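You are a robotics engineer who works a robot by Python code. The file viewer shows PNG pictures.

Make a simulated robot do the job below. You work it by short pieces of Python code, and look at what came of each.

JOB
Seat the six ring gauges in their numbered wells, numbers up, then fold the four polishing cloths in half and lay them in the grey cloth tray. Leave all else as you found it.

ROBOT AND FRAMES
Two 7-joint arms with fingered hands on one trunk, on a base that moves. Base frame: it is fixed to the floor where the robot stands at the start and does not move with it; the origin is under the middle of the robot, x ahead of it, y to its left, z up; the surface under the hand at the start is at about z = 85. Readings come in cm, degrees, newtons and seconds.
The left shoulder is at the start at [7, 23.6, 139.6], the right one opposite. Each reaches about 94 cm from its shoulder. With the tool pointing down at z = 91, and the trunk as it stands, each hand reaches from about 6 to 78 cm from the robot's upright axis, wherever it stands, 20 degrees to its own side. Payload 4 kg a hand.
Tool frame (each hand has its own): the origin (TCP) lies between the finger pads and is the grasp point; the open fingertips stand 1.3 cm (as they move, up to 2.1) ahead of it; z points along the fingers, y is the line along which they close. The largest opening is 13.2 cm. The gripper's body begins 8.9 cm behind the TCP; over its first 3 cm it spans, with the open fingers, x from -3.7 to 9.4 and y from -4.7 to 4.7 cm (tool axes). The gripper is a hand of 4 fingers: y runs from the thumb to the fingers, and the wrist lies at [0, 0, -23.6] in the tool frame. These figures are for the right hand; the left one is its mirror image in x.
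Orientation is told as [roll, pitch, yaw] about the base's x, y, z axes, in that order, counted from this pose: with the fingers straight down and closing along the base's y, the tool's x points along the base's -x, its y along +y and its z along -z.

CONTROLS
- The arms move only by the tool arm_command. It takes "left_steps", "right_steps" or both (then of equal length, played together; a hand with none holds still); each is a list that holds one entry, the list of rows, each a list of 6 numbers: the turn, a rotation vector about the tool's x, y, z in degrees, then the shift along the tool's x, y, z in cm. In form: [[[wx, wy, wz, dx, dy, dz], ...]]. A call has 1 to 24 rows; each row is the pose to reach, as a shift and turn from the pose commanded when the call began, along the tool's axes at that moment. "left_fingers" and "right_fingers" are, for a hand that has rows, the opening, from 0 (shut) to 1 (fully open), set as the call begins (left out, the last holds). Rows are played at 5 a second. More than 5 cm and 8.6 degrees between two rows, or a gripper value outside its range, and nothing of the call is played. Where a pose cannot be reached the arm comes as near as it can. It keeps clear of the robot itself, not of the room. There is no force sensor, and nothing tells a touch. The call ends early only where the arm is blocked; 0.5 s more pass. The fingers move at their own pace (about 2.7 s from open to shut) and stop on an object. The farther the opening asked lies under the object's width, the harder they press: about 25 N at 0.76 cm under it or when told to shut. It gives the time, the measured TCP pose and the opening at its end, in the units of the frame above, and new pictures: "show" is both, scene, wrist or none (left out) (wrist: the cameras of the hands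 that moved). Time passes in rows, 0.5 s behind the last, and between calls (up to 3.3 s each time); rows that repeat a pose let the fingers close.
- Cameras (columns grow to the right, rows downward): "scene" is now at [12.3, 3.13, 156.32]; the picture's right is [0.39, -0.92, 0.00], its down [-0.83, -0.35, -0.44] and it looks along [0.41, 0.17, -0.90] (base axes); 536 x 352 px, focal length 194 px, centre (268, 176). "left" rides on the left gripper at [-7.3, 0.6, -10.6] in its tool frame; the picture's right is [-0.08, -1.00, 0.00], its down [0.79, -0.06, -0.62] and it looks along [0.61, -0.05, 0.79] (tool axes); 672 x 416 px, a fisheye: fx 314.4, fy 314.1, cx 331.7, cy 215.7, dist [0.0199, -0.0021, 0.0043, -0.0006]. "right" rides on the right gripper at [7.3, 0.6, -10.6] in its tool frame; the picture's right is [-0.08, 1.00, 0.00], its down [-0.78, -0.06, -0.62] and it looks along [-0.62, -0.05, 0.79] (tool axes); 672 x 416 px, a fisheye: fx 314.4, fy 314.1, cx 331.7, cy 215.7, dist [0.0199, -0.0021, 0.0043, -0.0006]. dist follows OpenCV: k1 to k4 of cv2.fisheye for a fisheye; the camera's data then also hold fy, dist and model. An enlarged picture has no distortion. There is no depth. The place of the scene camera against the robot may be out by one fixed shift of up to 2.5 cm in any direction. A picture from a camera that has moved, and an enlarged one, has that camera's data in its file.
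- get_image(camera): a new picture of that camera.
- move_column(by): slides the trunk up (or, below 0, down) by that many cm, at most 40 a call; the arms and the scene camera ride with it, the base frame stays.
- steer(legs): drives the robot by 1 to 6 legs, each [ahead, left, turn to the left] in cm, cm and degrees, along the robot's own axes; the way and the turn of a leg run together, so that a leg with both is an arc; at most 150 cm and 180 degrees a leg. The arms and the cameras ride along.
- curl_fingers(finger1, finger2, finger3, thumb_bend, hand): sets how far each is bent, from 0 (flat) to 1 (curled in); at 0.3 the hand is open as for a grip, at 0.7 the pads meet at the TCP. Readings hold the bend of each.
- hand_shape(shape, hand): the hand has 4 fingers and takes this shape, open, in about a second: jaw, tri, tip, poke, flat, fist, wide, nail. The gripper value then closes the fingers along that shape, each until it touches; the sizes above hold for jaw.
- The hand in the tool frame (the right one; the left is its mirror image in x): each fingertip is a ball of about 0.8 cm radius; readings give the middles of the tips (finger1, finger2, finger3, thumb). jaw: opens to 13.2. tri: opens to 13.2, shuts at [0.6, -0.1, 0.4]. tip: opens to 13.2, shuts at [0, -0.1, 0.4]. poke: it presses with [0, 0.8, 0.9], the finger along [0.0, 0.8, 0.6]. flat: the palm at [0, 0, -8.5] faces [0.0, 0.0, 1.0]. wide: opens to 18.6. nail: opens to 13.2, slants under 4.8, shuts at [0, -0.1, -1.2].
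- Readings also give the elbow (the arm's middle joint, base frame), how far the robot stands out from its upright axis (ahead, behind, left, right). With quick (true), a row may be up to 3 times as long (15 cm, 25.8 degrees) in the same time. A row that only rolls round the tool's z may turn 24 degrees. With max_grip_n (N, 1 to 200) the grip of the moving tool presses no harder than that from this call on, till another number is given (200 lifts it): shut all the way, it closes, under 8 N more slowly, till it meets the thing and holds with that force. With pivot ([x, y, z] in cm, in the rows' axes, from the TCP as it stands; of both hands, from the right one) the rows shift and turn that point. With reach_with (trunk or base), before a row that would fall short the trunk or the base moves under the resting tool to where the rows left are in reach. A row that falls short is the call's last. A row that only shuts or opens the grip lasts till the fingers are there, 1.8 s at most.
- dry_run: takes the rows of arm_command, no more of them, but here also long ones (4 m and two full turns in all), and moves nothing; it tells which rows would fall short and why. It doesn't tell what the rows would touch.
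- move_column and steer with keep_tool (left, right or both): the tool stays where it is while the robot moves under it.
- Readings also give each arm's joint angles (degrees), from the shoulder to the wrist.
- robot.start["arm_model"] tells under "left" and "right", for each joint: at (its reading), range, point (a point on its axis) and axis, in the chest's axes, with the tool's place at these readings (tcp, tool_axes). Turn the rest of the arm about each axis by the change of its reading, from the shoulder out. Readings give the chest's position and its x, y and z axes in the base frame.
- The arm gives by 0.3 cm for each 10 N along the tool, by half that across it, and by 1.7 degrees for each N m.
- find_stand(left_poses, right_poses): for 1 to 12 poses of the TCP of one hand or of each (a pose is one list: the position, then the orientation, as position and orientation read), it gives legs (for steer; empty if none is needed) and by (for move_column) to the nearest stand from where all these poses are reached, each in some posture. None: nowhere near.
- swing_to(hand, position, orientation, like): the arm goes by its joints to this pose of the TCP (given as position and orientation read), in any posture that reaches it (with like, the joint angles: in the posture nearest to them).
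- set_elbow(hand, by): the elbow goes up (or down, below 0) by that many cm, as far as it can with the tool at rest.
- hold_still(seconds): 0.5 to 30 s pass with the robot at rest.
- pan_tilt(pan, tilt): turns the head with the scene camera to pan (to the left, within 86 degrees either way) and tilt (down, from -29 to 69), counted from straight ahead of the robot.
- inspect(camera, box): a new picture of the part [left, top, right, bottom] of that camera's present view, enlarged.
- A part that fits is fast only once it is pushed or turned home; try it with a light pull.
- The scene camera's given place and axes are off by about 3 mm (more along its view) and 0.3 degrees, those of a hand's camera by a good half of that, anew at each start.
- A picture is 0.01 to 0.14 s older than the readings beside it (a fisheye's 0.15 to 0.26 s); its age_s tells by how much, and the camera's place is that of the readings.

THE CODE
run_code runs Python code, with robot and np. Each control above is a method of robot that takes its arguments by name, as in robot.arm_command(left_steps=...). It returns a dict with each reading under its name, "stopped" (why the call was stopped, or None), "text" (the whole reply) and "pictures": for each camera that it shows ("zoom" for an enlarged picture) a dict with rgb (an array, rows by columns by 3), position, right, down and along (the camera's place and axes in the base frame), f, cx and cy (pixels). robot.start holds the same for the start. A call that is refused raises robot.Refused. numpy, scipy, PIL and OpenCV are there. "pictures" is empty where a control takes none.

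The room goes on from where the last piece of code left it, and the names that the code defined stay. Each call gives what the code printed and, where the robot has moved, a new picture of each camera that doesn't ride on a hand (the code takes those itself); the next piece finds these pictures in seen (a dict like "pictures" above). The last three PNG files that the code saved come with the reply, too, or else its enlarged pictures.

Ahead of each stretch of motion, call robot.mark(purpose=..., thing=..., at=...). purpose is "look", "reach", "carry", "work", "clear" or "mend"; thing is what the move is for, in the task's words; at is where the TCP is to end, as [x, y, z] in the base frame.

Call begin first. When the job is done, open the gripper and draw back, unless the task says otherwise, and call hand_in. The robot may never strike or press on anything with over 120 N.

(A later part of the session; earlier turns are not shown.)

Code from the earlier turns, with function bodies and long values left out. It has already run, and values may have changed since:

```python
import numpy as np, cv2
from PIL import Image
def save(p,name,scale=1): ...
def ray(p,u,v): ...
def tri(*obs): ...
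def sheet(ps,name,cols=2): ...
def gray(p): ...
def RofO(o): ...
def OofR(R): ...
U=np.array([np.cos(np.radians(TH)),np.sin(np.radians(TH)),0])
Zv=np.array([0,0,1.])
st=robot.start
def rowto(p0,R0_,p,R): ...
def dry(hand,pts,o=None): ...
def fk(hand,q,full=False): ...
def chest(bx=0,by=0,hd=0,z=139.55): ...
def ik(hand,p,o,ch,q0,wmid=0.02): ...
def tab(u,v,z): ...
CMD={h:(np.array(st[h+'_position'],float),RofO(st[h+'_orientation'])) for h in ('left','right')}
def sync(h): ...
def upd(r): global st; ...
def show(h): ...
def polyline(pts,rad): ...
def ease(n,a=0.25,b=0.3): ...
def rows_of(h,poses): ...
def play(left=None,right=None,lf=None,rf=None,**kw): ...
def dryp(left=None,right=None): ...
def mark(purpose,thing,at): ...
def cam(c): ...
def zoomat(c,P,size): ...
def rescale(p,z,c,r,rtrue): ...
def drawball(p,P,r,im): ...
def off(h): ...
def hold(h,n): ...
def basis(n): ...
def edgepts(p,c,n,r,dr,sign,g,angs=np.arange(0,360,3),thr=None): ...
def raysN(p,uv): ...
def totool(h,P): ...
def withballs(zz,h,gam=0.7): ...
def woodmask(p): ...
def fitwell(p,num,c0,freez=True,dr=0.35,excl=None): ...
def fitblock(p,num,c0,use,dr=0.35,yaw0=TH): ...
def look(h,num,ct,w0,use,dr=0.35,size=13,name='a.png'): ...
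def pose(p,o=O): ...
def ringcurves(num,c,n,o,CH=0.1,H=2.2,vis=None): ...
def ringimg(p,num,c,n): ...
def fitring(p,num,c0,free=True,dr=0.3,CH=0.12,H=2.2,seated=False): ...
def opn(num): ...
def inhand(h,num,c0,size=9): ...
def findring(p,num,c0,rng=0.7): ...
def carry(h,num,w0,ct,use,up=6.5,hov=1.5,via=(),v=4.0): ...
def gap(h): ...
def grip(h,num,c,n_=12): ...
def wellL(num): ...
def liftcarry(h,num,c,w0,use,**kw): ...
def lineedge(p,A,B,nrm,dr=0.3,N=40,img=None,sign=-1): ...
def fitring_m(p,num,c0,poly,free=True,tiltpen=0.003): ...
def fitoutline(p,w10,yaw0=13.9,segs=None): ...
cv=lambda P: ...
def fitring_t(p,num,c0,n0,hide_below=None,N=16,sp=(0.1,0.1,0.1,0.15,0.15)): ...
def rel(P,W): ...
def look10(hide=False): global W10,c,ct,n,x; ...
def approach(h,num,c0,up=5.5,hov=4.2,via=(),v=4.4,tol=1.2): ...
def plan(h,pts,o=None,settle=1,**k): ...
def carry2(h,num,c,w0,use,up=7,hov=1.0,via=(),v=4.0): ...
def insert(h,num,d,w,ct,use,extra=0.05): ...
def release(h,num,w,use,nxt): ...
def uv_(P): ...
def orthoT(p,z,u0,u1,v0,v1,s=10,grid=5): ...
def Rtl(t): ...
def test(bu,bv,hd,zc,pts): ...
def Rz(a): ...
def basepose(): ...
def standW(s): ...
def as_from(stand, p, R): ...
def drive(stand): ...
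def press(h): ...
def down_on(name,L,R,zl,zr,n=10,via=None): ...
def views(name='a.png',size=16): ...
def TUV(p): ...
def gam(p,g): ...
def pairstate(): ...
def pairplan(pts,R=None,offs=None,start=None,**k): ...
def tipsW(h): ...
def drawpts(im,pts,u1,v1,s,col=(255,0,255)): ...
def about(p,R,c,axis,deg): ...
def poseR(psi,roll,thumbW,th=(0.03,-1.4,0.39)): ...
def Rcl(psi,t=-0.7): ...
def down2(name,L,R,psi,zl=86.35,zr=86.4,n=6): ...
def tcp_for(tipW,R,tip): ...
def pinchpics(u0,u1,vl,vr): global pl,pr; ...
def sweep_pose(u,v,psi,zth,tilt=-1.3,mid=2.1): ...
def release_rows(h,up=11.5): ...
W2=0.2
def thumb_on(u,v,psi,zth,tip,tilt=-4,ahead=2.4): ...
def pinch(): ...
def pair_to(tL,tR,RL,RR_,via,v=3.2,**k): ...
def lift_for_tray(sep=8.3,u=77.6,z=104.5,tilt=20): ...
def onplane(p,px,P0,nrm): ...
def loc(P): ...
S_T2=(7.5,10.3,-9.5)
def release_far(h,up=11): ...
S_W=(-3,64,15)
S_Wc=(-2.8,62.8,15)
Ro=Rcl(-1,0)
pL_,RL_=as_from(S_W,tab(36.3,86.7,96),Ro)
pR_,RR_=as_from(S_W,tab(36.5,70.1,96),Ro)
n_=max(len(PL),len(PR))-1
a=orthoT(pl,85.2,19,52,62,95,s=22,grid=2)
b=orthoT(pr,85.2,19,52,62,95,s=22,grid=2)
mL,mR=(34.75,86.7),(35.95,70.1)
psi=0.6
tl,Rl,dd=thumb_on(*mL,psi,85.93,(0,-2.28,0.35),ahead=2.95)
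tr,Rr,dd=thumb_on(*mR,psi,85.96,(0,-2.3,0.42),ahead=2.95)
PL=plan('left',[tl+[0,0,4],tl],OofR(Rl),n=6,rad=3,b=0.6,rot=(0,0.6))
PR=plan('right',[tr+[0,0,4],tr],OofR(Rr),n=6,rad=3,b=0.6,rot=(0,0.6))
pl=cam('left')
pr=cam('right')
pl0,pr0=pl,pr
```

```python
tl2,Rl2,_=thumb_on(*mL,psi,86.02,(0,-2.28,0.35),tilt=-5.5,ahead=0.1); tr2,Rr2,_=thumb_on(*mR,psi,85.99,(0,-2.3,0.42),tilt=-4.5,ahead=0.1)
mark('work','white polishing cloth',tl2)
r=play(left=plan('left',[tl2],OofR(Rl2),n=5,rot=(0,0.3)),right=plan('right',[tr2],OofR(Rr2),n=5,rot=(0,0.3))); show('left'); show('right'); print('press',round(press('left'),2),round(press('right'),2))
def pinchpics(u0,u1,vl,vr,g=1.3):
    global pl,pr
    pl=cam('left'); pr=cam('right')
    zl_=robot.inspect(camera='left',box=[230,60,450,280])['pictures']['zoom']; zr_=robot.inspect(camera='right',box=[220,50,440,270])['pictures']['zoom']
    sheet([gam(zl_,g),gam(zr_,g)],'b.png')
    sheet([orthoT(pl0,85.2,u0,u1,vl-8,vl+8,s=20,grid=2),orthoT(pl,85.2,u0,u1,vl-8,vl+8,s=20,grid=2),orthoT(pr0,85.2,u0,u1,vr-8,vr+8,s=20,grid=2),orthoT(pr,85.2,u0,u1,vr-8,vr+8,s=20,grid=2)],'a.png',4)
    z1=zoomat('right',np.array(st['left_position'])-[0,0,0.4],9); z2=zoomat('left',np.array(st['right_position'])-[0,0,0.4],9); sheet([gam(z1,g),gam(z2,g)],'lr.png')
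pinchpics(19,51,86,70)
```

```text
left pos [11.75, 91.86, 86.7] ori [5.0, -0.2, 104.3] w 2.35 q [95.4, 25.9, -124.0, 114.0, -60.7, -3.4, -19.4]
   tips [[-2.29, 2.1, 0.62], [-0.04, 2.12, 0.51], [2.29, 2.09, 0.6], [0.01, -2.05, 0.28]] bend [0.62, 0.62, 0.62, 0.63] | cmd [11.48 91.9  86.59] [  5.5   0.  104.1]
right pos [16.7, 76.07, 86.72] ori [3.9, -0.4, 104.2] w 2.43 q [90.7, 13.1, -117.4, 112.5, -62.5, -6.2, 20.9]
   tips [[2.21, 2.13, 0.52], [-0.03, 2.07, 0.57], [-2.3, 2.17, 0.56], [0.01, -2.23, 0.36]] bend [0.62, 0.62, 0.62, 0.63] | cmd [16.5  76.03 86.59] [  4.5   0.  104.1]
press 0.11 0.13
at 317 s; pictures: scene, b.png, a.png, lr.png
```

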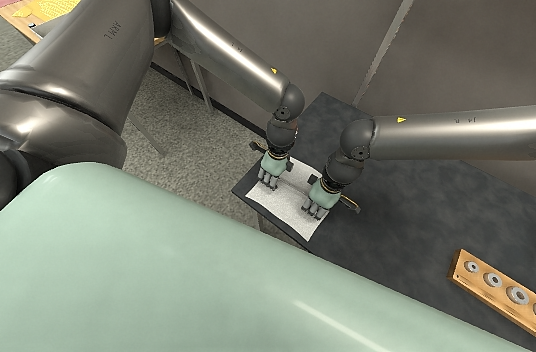

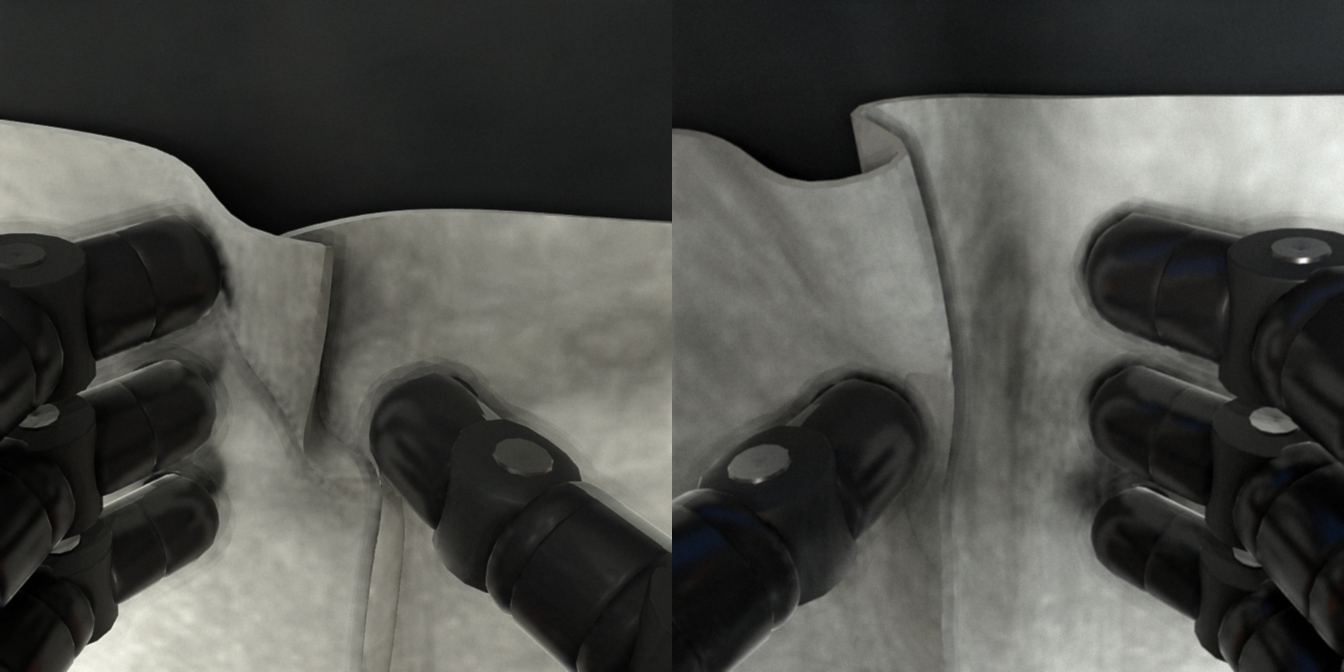

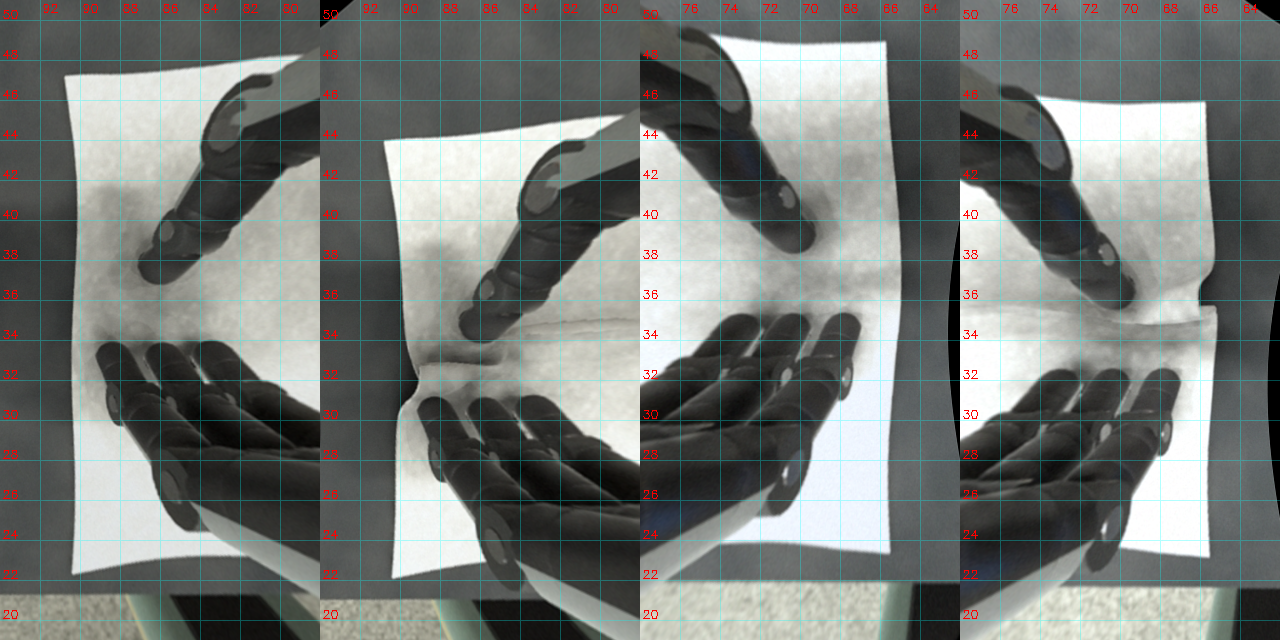

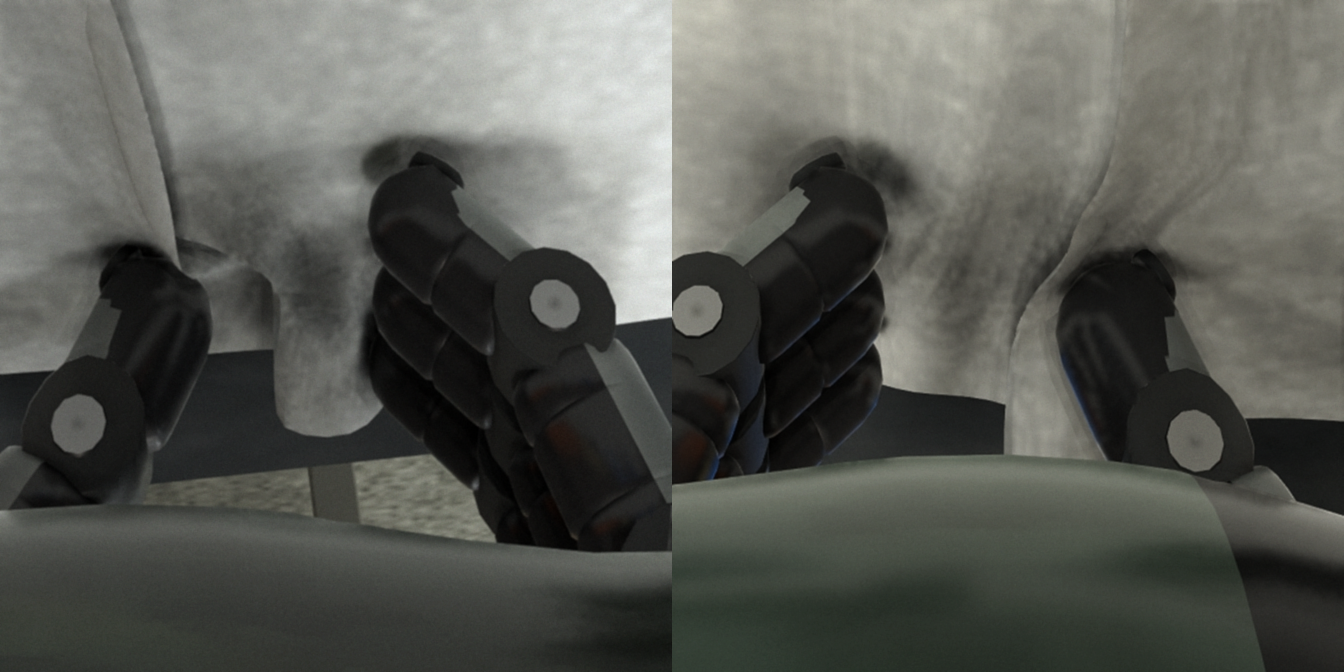

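```python
tl3,Rl3,_=thumb_on(36.7,84.4,psi,86.04,(0,-2.25,0.34),tilt=-7,ahead=0); tr3,Rr3,_=thumb_on(37.1,70.1,psi,86.02,(0,-2.28,0.4),tilt=-4,ahead=0)
mark('mend','white polishing cloth',tl3)
PL=plan('left',[CMD['left'][0]+[0,0,2.3]+0.3*U,tl3+[0,0,2.3],tl3],OofR(Rl3),n=6,rad=0.8,rot=(0.2,0.7),b=0.4)
PR=plan('right',[CMD['right'][0]+[0,0,0.7],tr3+[0,0,0.7],tr3],OofR(Rr3),n=6,rad=0.3,rot=(0.2,0.7),b=0.4)
dryp(PL,PR)
```

```text
7 rows: every row is in reach
left fingertips at the last pose, as now bent (base frame): [[11.2, 91.8, 86.3], [11.8, 89.5, 86.4], [12.3, 87.3, 86.3], [15.8, 90.5, 86.1]]
right fingertips at the last pose, as now bent (base frame): [[16.1, 73.5, 86.2], [15.5, 75.7, 86.1], [14.9, 77.9, 86.1], [19.6, 76.7, 86.0]]
at 317 s; pictures: scene
```

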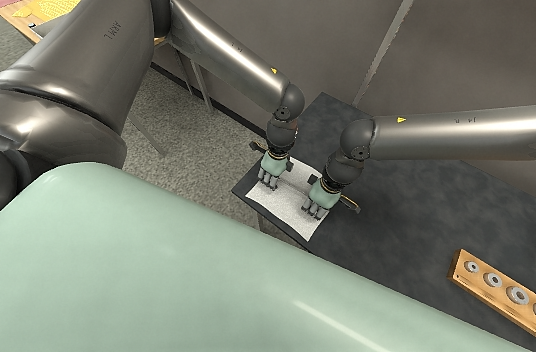

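```python
print(st['time'],uv_(CMD['left'][0]),uv_(CMD['right'][0]),uv_(PL[-1][0]),uv_(PR[-1][0]),len(PL),len(PR))
mark('mend','white polishing cloth',tl3)
r=play(left=PL,right=PR); show('left'); show('right'); print('press',round(press('left'),2),round(press('right'),2))
print([np.round(uv_(t),1) for t in tipsW('left')],[np.round(uv_(t),1) for t in tipsW('right')])
pinchpics(19,51,86,70,g=1.0)
```

```text
316.5 [32.6 86.7 86.6] [33.8 70.1 86.6] [34.5 84.4 86.7] [34.9 70.1 86.6] 7 7
left pos [13.91, 90.02, 86.82] ori [6.9, -0.1, 104.2] w 2.46 q [94.3, 21.2, -122.0, 108.5, -62.2, 0.9, -19.3]
   tips [[-2.29, 2.1, 0.62], [-0.04, 2.12, 0.51], [2.29, 2.09, 0.6], [0.04, -2.23, 0.33]] bend [0.62, 0.62, 0.62, 0.62] | cmd [13.86 90.1  86.65] [  7.    0.  104.1]
right pos [17.6, 76.2, 86.71] ori [3.9, -0.3, 104.2] w 2.59 q [90.8, 13.7, -117.5, 111.2, -62.5, -5.4, 19.2]
   tips [[2.21, 2.13, 0.52], [-0.03, 2.07, 0.57], [-2.3, 2.17, 0.56], [-0.02, -2.31, 0.25]] bend [0.62, 0.62, 0.62, 0.62] | cmd [17.53 76.28 86.58] [  4.    0.  104.1]
press 0.17 0.13
[array([32.4, 86.5, 86.5]), array([32.4, 84.3, 86.6]), array([32.4, 82. , 86.5]), array([36.7, 84.3, 86.2])] [array([32.8, 67.8, 86.3]), array([32.8, 70. , 86.3]), array([32.7, 72.3, 86.3]), array([37.2, 70. , 86.3])]
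at 318 s; pictures: scene, b.png, a.png, lr.png
```

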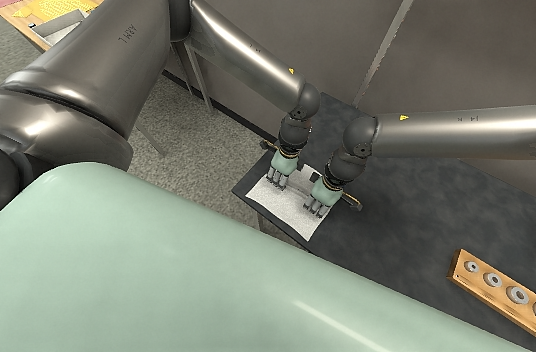

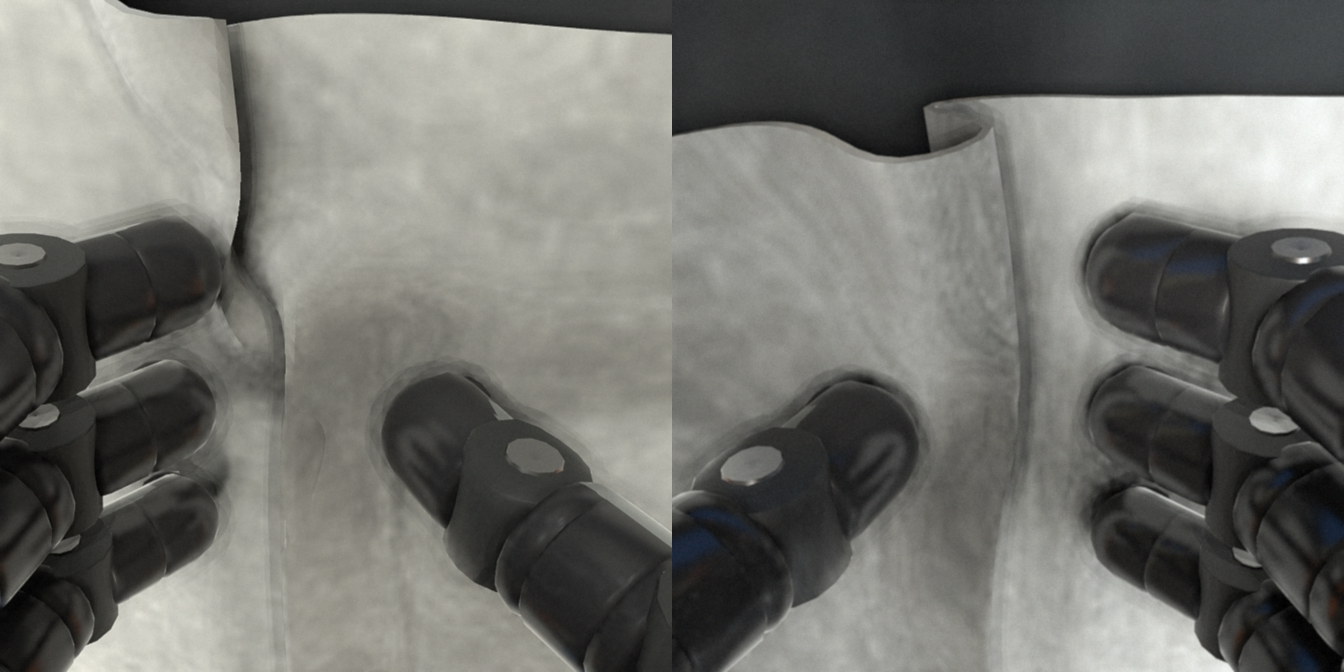

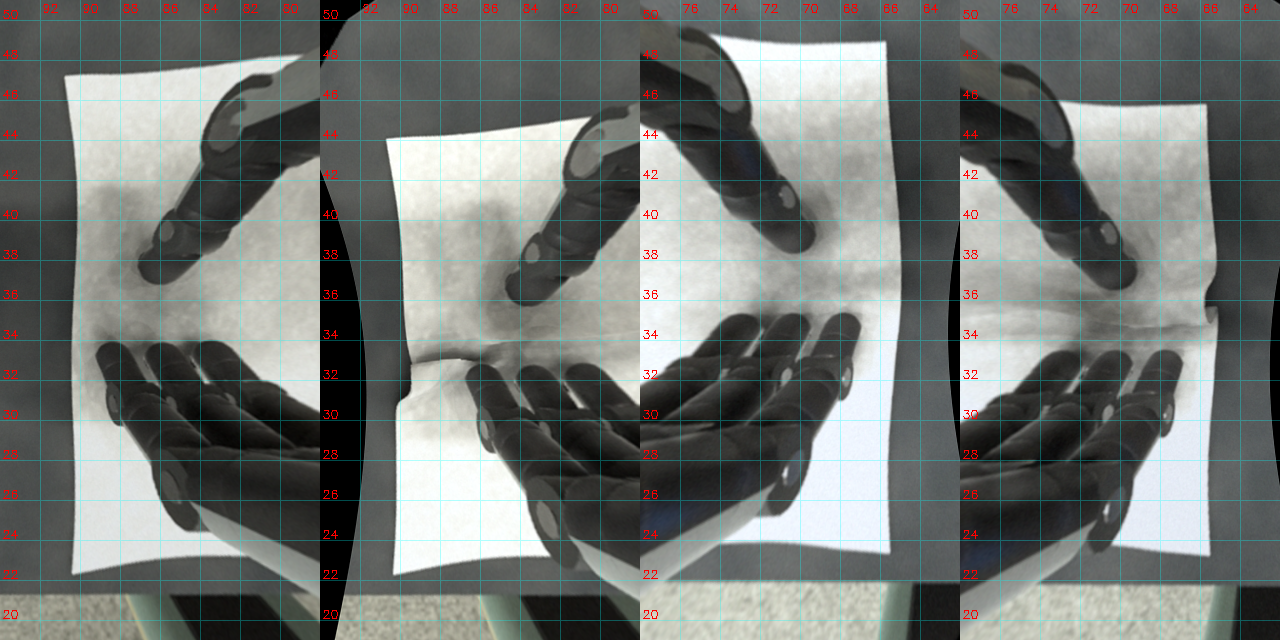

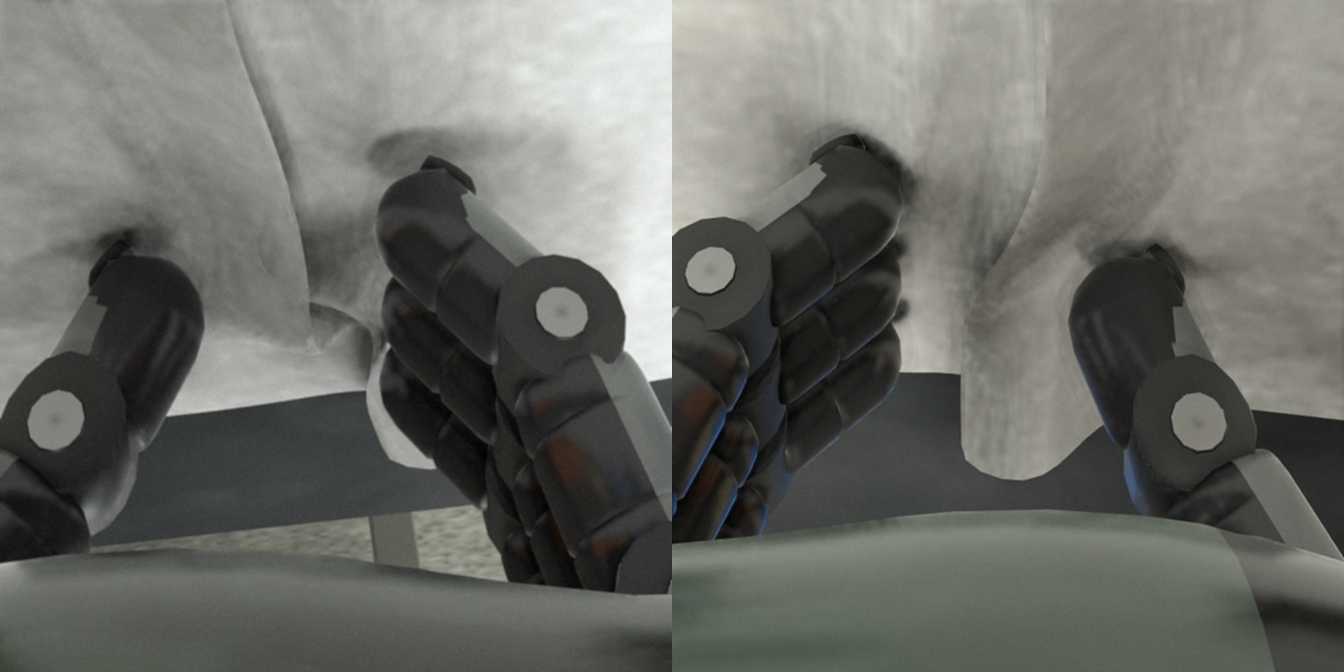

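```python
tl4,Rl4,_=thumb_on(37.55,84.4,psi,86.06,(0,-2.25,0.34),tilt=-4,ahead=0); tr4,Rr4,_=thumb_on(37.95,70.1,psi,86.04,(0,-2.28,0.4),tilt=-3,ahead=0)
mark('work','white polishing cloth',tl4)
r=play(left=plan('left',[tl4],OofR(Rl4),n=3),right=plan('right',[tr4],OofR(Rr4),n=3)); show('left'); show('right'); print('press',round(press('left'),2),round(press('right'),2))
print([np.round(uv_(t),1) for t in tipsW('left')],[np.round(uv_(t),1) for t in tipsW('right')])
pinchpics(19,51,86,70,g=1.0)
```

```text
left pos [14.61, 90.16, 86.65] ori [4.1, 0.0, 104.2] w 2.57 q [94.3, 21.7, -122.1, 109.4, -61.2, -2.2, -19.1]
   tips [[-2.31, 2.11, 0.51], [-0.04, 2.12, 0.51], [2.29, 2.09, 0.6], [-0.01, -2.03, 0.3]] bend [0.62, 0.62, 0.62, 0.62] | cmd [14.66 90.29 86.56] [  4.    0.  104.1]
right pos [18.31, 76.42, 86.62] ori [3.2, -0.2, 104.2] w 2.48 q [91.0, 13.6, -117.6, 110.3, -62.6, -5.5, 18.5]
   tips [[2.21, 2.13, 0.52], [-0.03, 2.07, 0.57], [-2.3, 2.17, 0.56], [-0.01, -2.19, 0.24]] bend [0.62, 0.62, 0.62, 0.62] | cmd [18.35 76.47 86.56] [  3.    0.  104.1]
press 0.09 0.06
[array([33.1, 86.5, 86.3]), array([33.1, 84.3, 86.3]), array([33.2, 81.9, 86.2]), array([37.3, 84.3, 86.2])] [array([33.5, 67.8, 86.2]), array([33.5, 70. , 86.2]), array([33.4, 72.3, 86.2]), array([37.8, 70.1, 86.3])]
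at 319 s; pictures: scene, b.png, a.png, lr.png
```

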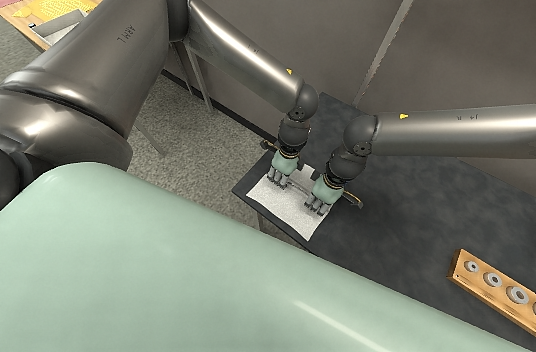

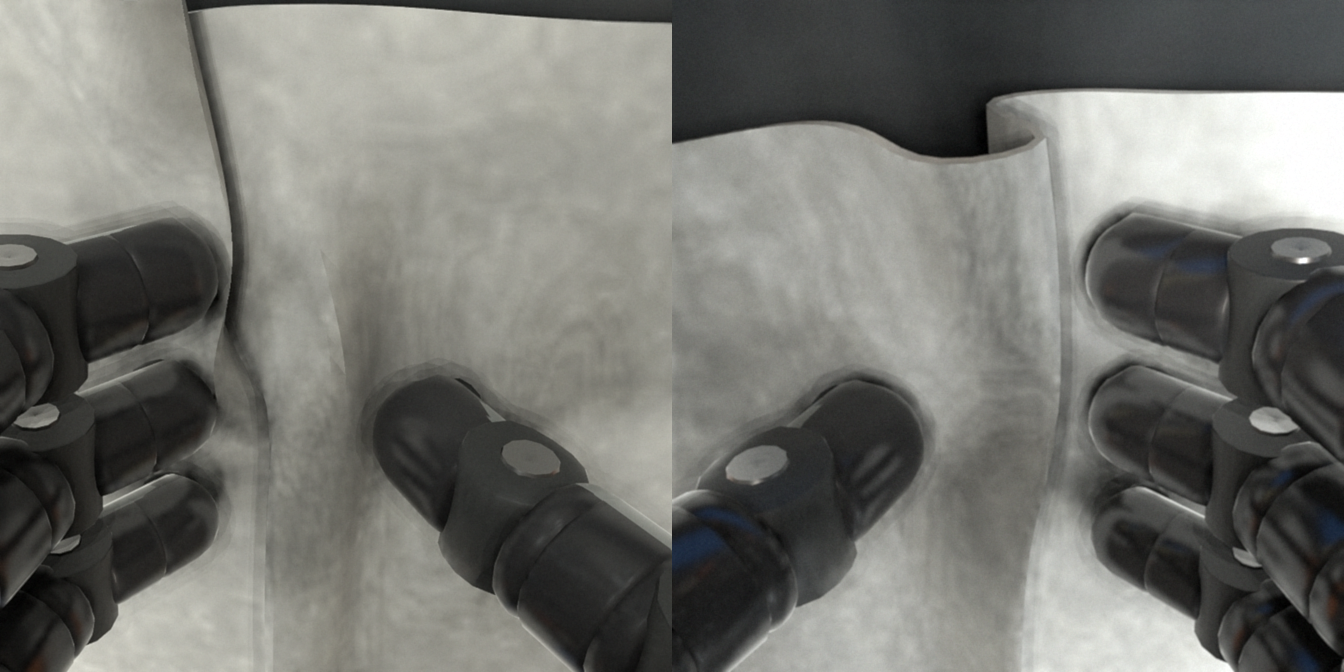

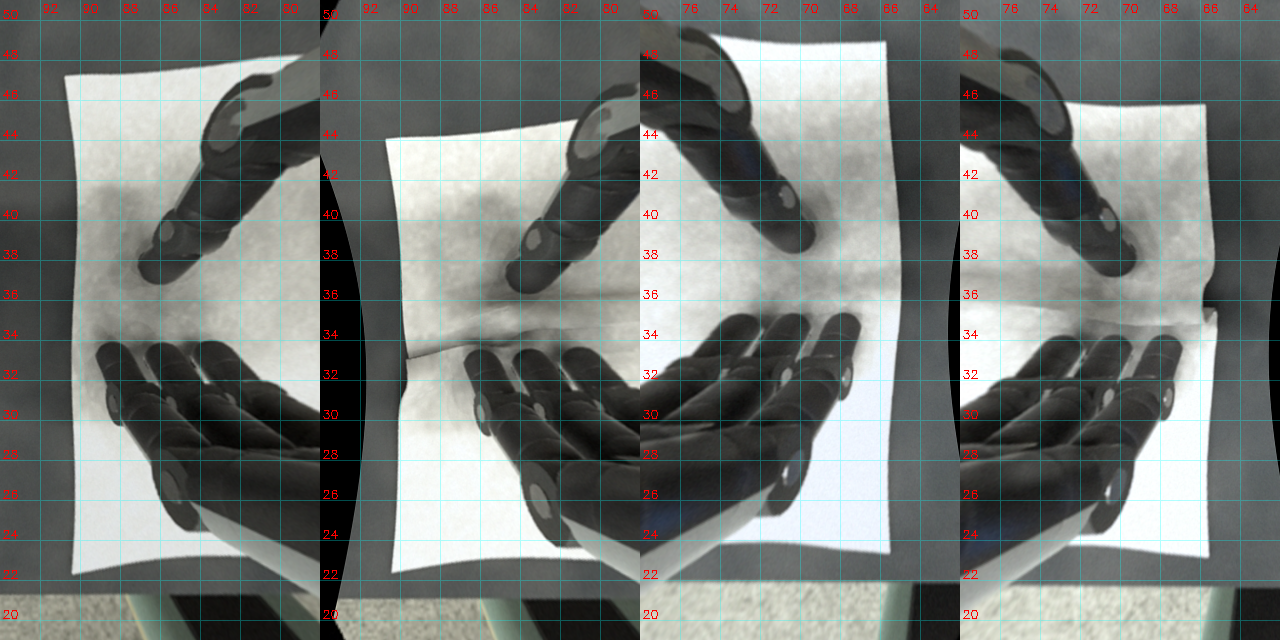

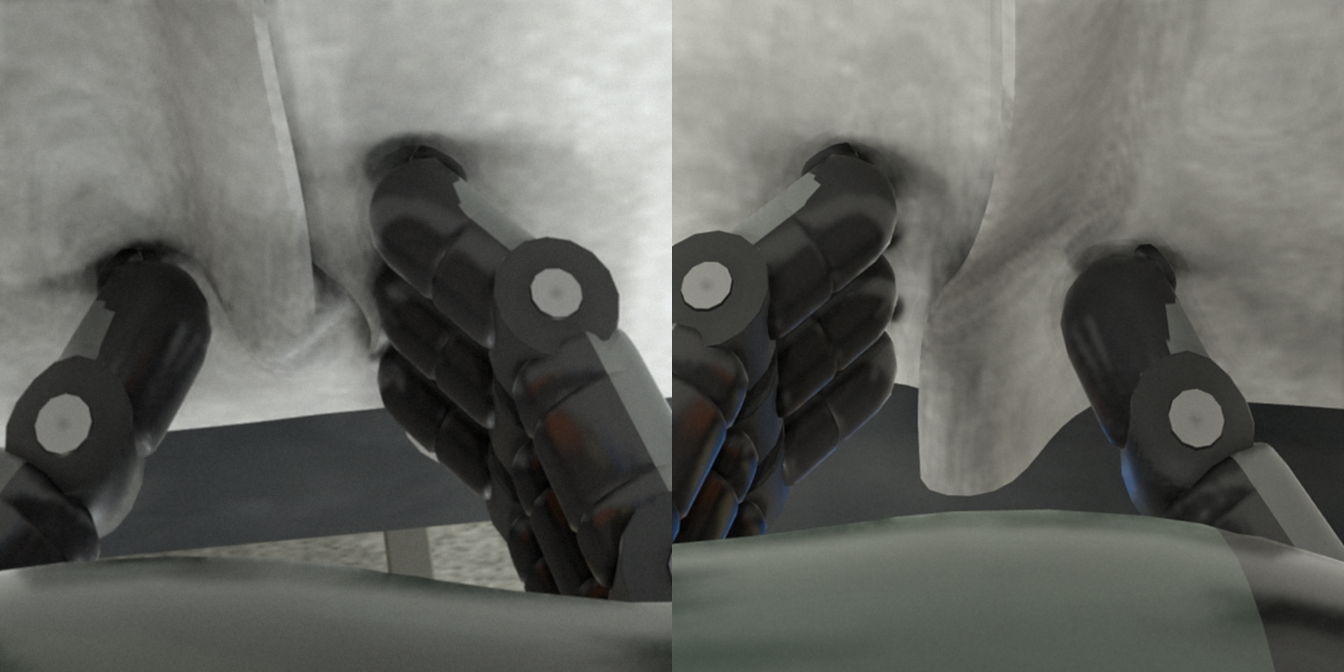

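```python
pinch()
pinchpics(19,51,86,70,g=0.8)
z1=robot.inspect(camera='right',box=[280,140,380,240])['pictures']['zoom']; z3=robot.inspect(camera='left',box=[280,140,380,240])['pictures']['zoom']
z2=zoomat('left',np.array(st['right_position'])-[0,0,0.4],5); z4=zoomat('right',np.array(st['left_position'])-[0,0,0.4],5)
sheet([gam(z3,0.7),gam(z1,0.7),gam(z4,0.7),gam(z2,0.7)],'lr.png')
```

```text
left pos [14.71, 90.24, 86.58] ori [4.1, 0.0, 104.2] w 1.24 q [94.2, 21.7, -122.1, 109.3, -61.1, -2.2, -19.1]
   tips [[-2.26, 0.61, 0.42], [0.01, 0.99, 0.44], [2.27, 0.81, 0.42], [-0.01, -0.87, 0.33]] bend [0.71, 0.7, 0.7, 0.7] | cmd [14.66 90.29 86.56] [  4.    0.  104.1]
right pos [18.44, 76.44, 86.59] ori [3.1, -0.1, 104.1] w 1.35 q [91.0, 13.6, -117.7, 110.3, -62.6, -5.6, 18.6]
   tips [[2.3, 0.69, 0.49], [0.04, 0.79, 0.4], [-2.27, 0.8, 0.46], [-0.02, -0.99, 0.29]] bend [0.71, 0.7, 0.7, 0.69] | cmd [18.35 76.47 86.56] [  3.    0.  104.1]
press 0.02 0.03 1.8599999999999999 1.78
at 321 s; pictures: scene, b.png, a.png, lr.png
```

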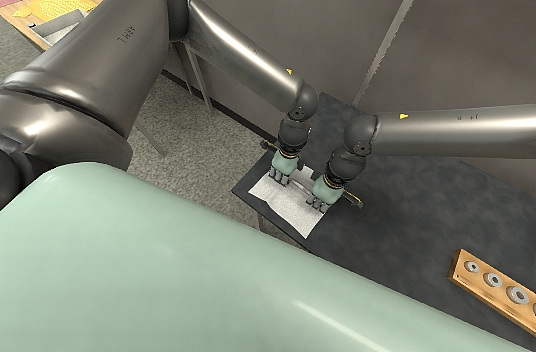

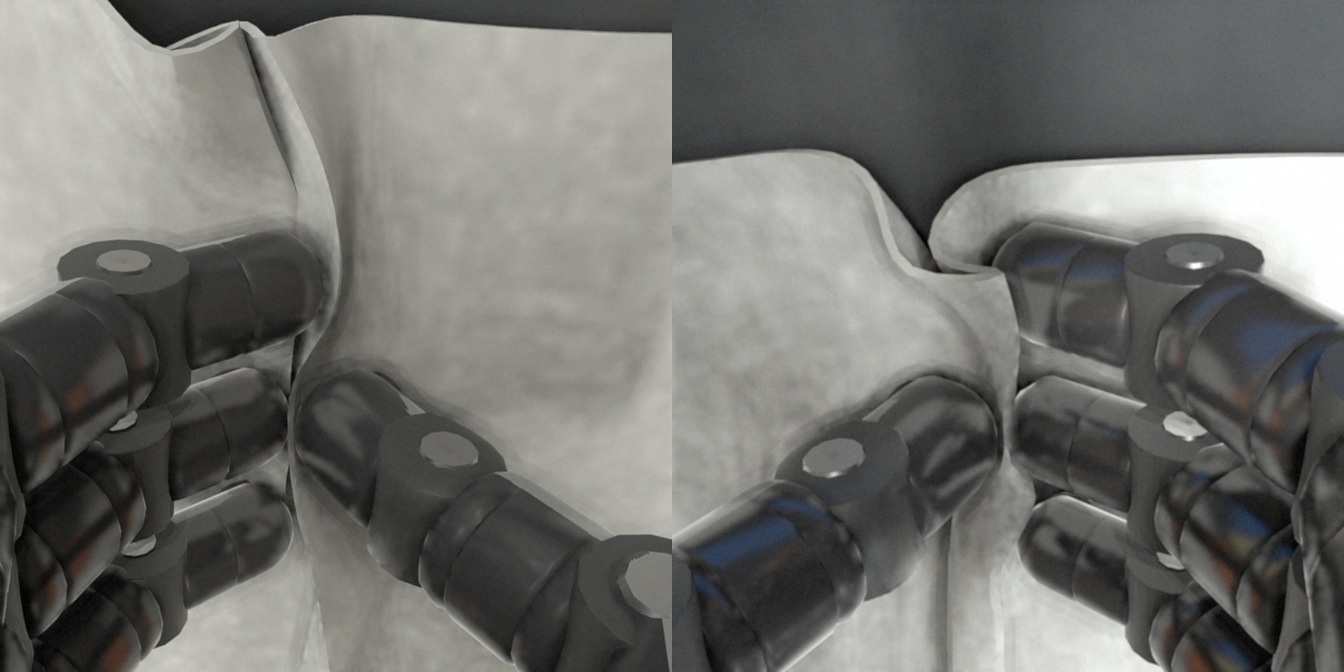

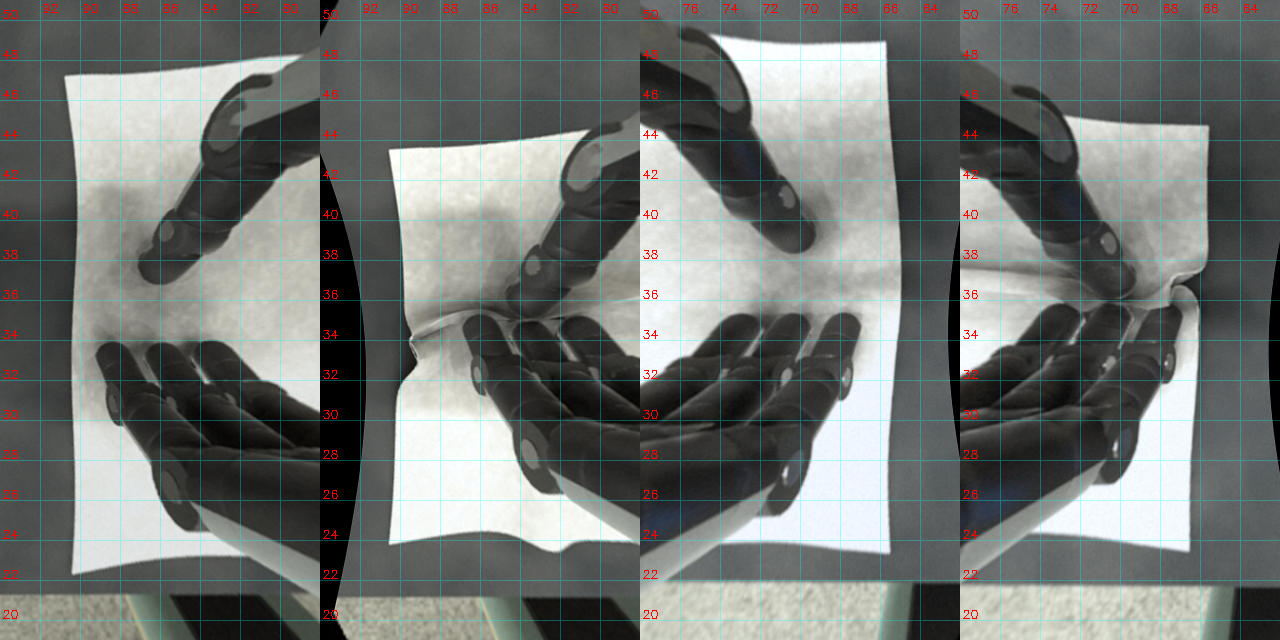

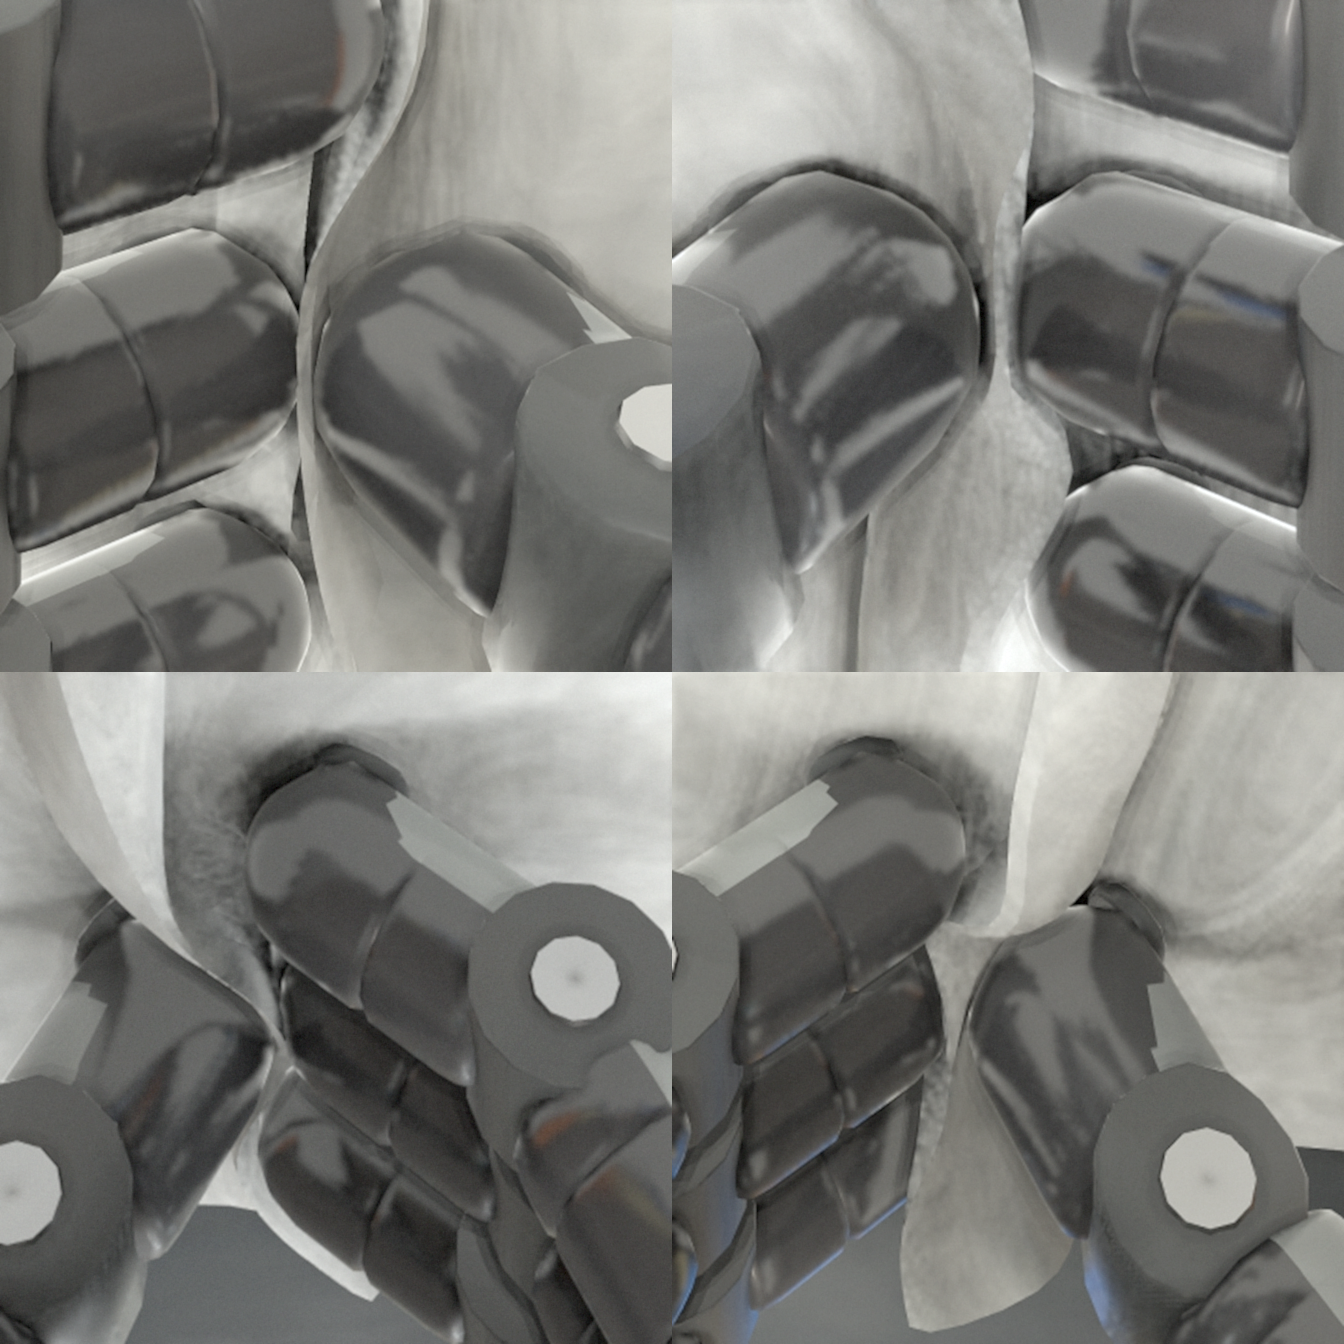

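```python
TVm=-7.8; sep=np.linalg.norm(CMD['left'][0]-CMD['right'][0])/2
tL,RL=as_from(S_T2,tab(77.2-0.3,TVm+sep,106),Rtl(15)); tR,RR_=as_from(S_T2,tab(77.2+0.3,TVm-sep,106),Rtl(15))
m0=(CMD['left'][0]+CMD['right'][0])/2
PL,PR=pair_to(tL,tR,RL,RR_,[m0+[0,0,16]],rad=7,a=0.4,b=0.2,rot=(0.25,1),v=3.6)
print(sep,len(PL),np.round([uv_((a[0]+b[0])/2) for a,b in zip(PL,PR)],1).tolist())
dryp(PL[:24],PR[:24])
```

```text
7.152511027609836 19 [[35.5, 77.2, 87.2], [35.5, 77.2, 88.3], [35.5, 77.2, 89.8], [35.5, 77.2, 91.7], [35.5, 77.2, 94.1], [35.6, 77.2, 96.9], [36.5, 77.2, 100.0], [39.1, 77.1, 102.4], [42.5, 76.9, 103.3], [46.0, 76.7, 103.6], [49.5, 76.6, 104.0], [53.0, 76.4, 104.4], [56.5, 76.2, 104.7], [60.1, 76.1, 105.1], [63.4, 75.9, 105.5], [66.0, 75.8, 105.7], [67.7, 75.7, 105.9], [68.6, 75.6, 106.0], [68.6, 75.6, 106.0]]
19 rows: every row is in reach
left fingertips at the last pose, as now bent (base frame): [[42.6, 96.5, 105.5], [43.8, 94.5, 105.4], [45.3, 92.7, 105.4], [45.1, 95.6, 105.9]]
right fingertips at the last pose, as now bent (base frame): [[54.6, 81.9, 105.4], [53.1, 83.6, 105.4], [51.7, 85.4, 105.4], [54.5, 84.6, 106.0]]
at 321 s; pictures: scene
```

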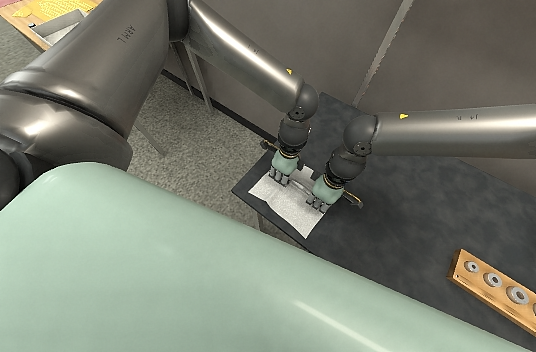

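```python
mark('carry','white polishing cloth',tab(67,TVm+sep,89.6))
r=play(left=PL,right=PR); show('left'); show('right'); print(gap('left'),gap('right'))
pl=cam('left'); pr=cam('right'); sheet([pl,pr],'lr.png')
z=zoomat('scene',(CMD['left'][0]+CMD['right'][0])/2-[0,0,6],38); save(z,'a.png',1.5)
zl_=robot.inspect(camera='left',box=[220,0,420,200])['pictures']['zoom']; zr_=robot.inspect(camera='right',box=[240,0,440,200])['pictures']['zoom']
sheet([gam(zl_,0.9),gam(zr_,0.9)],'b.png')
```

```text
left pos [44.4, 95.05, 105.95] ori [-15.2, 0.0, 127.8] w 1.24 q [106.8, -4.5, -118.4, 54.3, -69.3, 16.3, -19.6]
   tips [[-2.26, 0.61, 0.42], [0.01, 0.99, 0.44], [2.35, 0.64, 0.37], [-0.01, -0.87, 0.33]] bend [0.71, 0.7, 0.71, 0.7] | cmd [ 44.38  95.02 106.  ] [-15.    0.  127.9]
right pos [53.67, 84.05, 105.98] ori [-15.1, 0.1, 128.0] w 1.3 q [109.9, 12.7, -124.7, 63.4, -59.0, 20.0, -44.6]
   tips [[2.32, 0.55, 0.46], [0.04, 0.79, 0.4], [-2.31, 0.63, 0.31], [-0.02, -0.99, 0.29]] bend [0.71, 0.7, 0.71, 0.69] | cmd [ 53.64  84.1  106.  ] [-15.    0.  127.9]
1.8599999999999999 1.78
at 328 s; pictures: scene, lr.png, a.png, b.png
```

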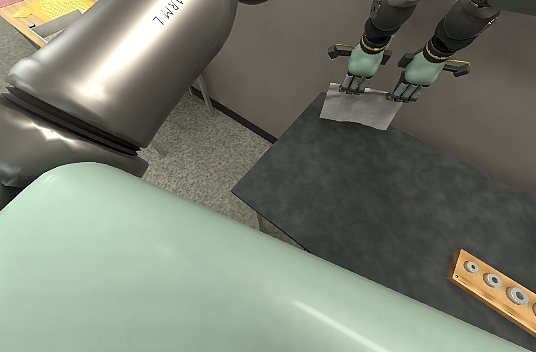

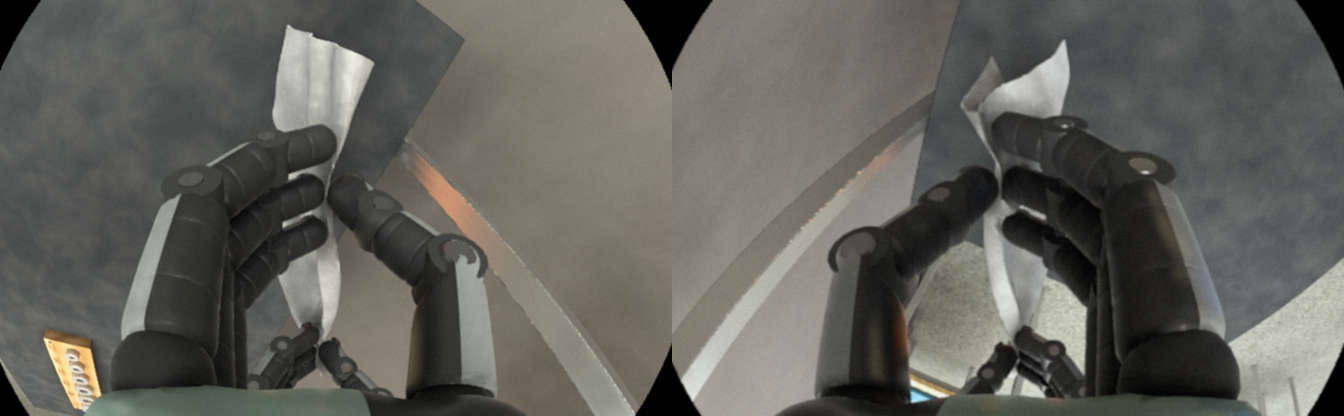

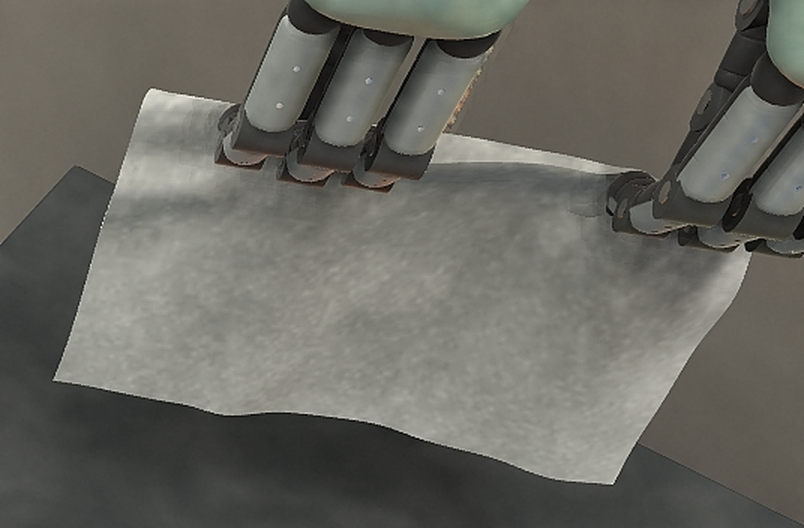

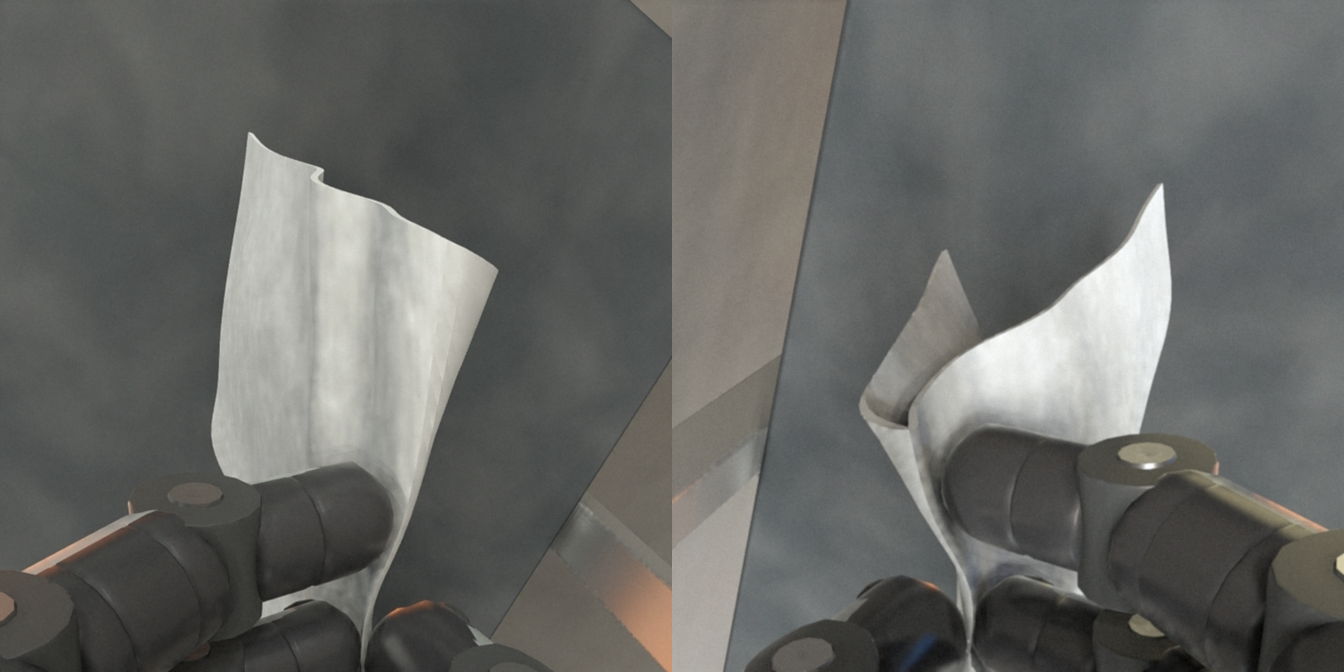

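```python
A_,B_=np.array(st['left_position']),np.array(st['right_position']); e_=(A_-B_)/np.linalg.norm(A_-B_); nrm=np.cross(e_,Zv); M_=(A_+B_)/2
X,res=tri((z,53/1.5,380/1.5),(pl,289,24)); print('NL',loc(X),res)
X,res=tri((z,613/1.5,484/1.5),(pr,393,39)); print('NR',loc(X),res)
X,res=tri((z,150/1.5,90/1.5),(pl,373,62)); print('topL',loc(X),res)
d=ray(pr,321,56)
for t in (17,19,21,23): P_=pr['position']+t*d; print('FR?',loc(P_),round(np.linalg.norm(P_-B_),1))
r=drive(S_T2); show('left'); show('right'); print(gap('left'),gap('right'),uv_(CMD['left'][0]),uv_(CMD['right'][0]))
pl=cam('left'); pr=cam('right'); sheet([pl,pr],'lr.png')
z=zoomat('scene',tab(73,-6.5,95),42); save(z,'z.png',1.5)
sheet([orthoT(pl,87,56,86,-10,14,s=22,grid=2),orthoT(pr,87,56,86,-27,-3,s=22,grid=2)],'a.png',2)
```

```text
NL [ 12.5   0.5 -15.4] [0.32 0.32]
NR [-12.   -1.6 -14.2] [0.35 0.35]
topL [12.2  1.5 -0.7] [0.26 0.26]
FR? [-11.9   1.6  -5.9] 7.7
FR? [-11.6   2.2  -7.8] 9.2
FR? [-11.3   2.8  -9.6] 10.9
FR? [-11.1   3.4 -11.5] 12.6
leg [  7.4 -53.9 -24.4] stopped None at [ 7.5 10.5] -8.7 wanted (7.5, 10.3, -9.5)
left pos [74.98, 19.21, 105.99] ori [-15.1, 0.0, 104.3] w 1.24 q [106.8, -4.3, -118.4, 54.5, -69.4, 16.3, -19.5]
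   tips [[-2.26, 0.61, 0.42], [0.01, 0.99, 0.44], [2.35, 0.64, 0.37], [-0.01, -0.87, 0.33]] bend [0.71, 0.7, 0.71, 0.7] | cmd [ 74.98  19.21 105.99] [-15.1   0.  104.3]
right pos [79.12, 5.48, 106.04] ori [-15.1, 0.2, 104.5] w 1.3 q [109.9, 12.7, -124.7, 63.4, -59.0, 20.0, -44.6]
   tips [[2.32, 0.55, 0.46], [0.04, 0.79, 0.4], [-2.31, 0.63, 0.31], [-0.02, -0.99, 0.29]] bend [0.71, 0.7, 0.71, 0.69] | cmd [ 79.12   5.48 106.04] [-15.1   0.2 104.5]
1.8599999999999999 1.78 [ 77.4   1.2 106. ] [ 78.2 -13.1 106. ]
at 335 s; pictures: scene, lr.png, z.png, a.png
```

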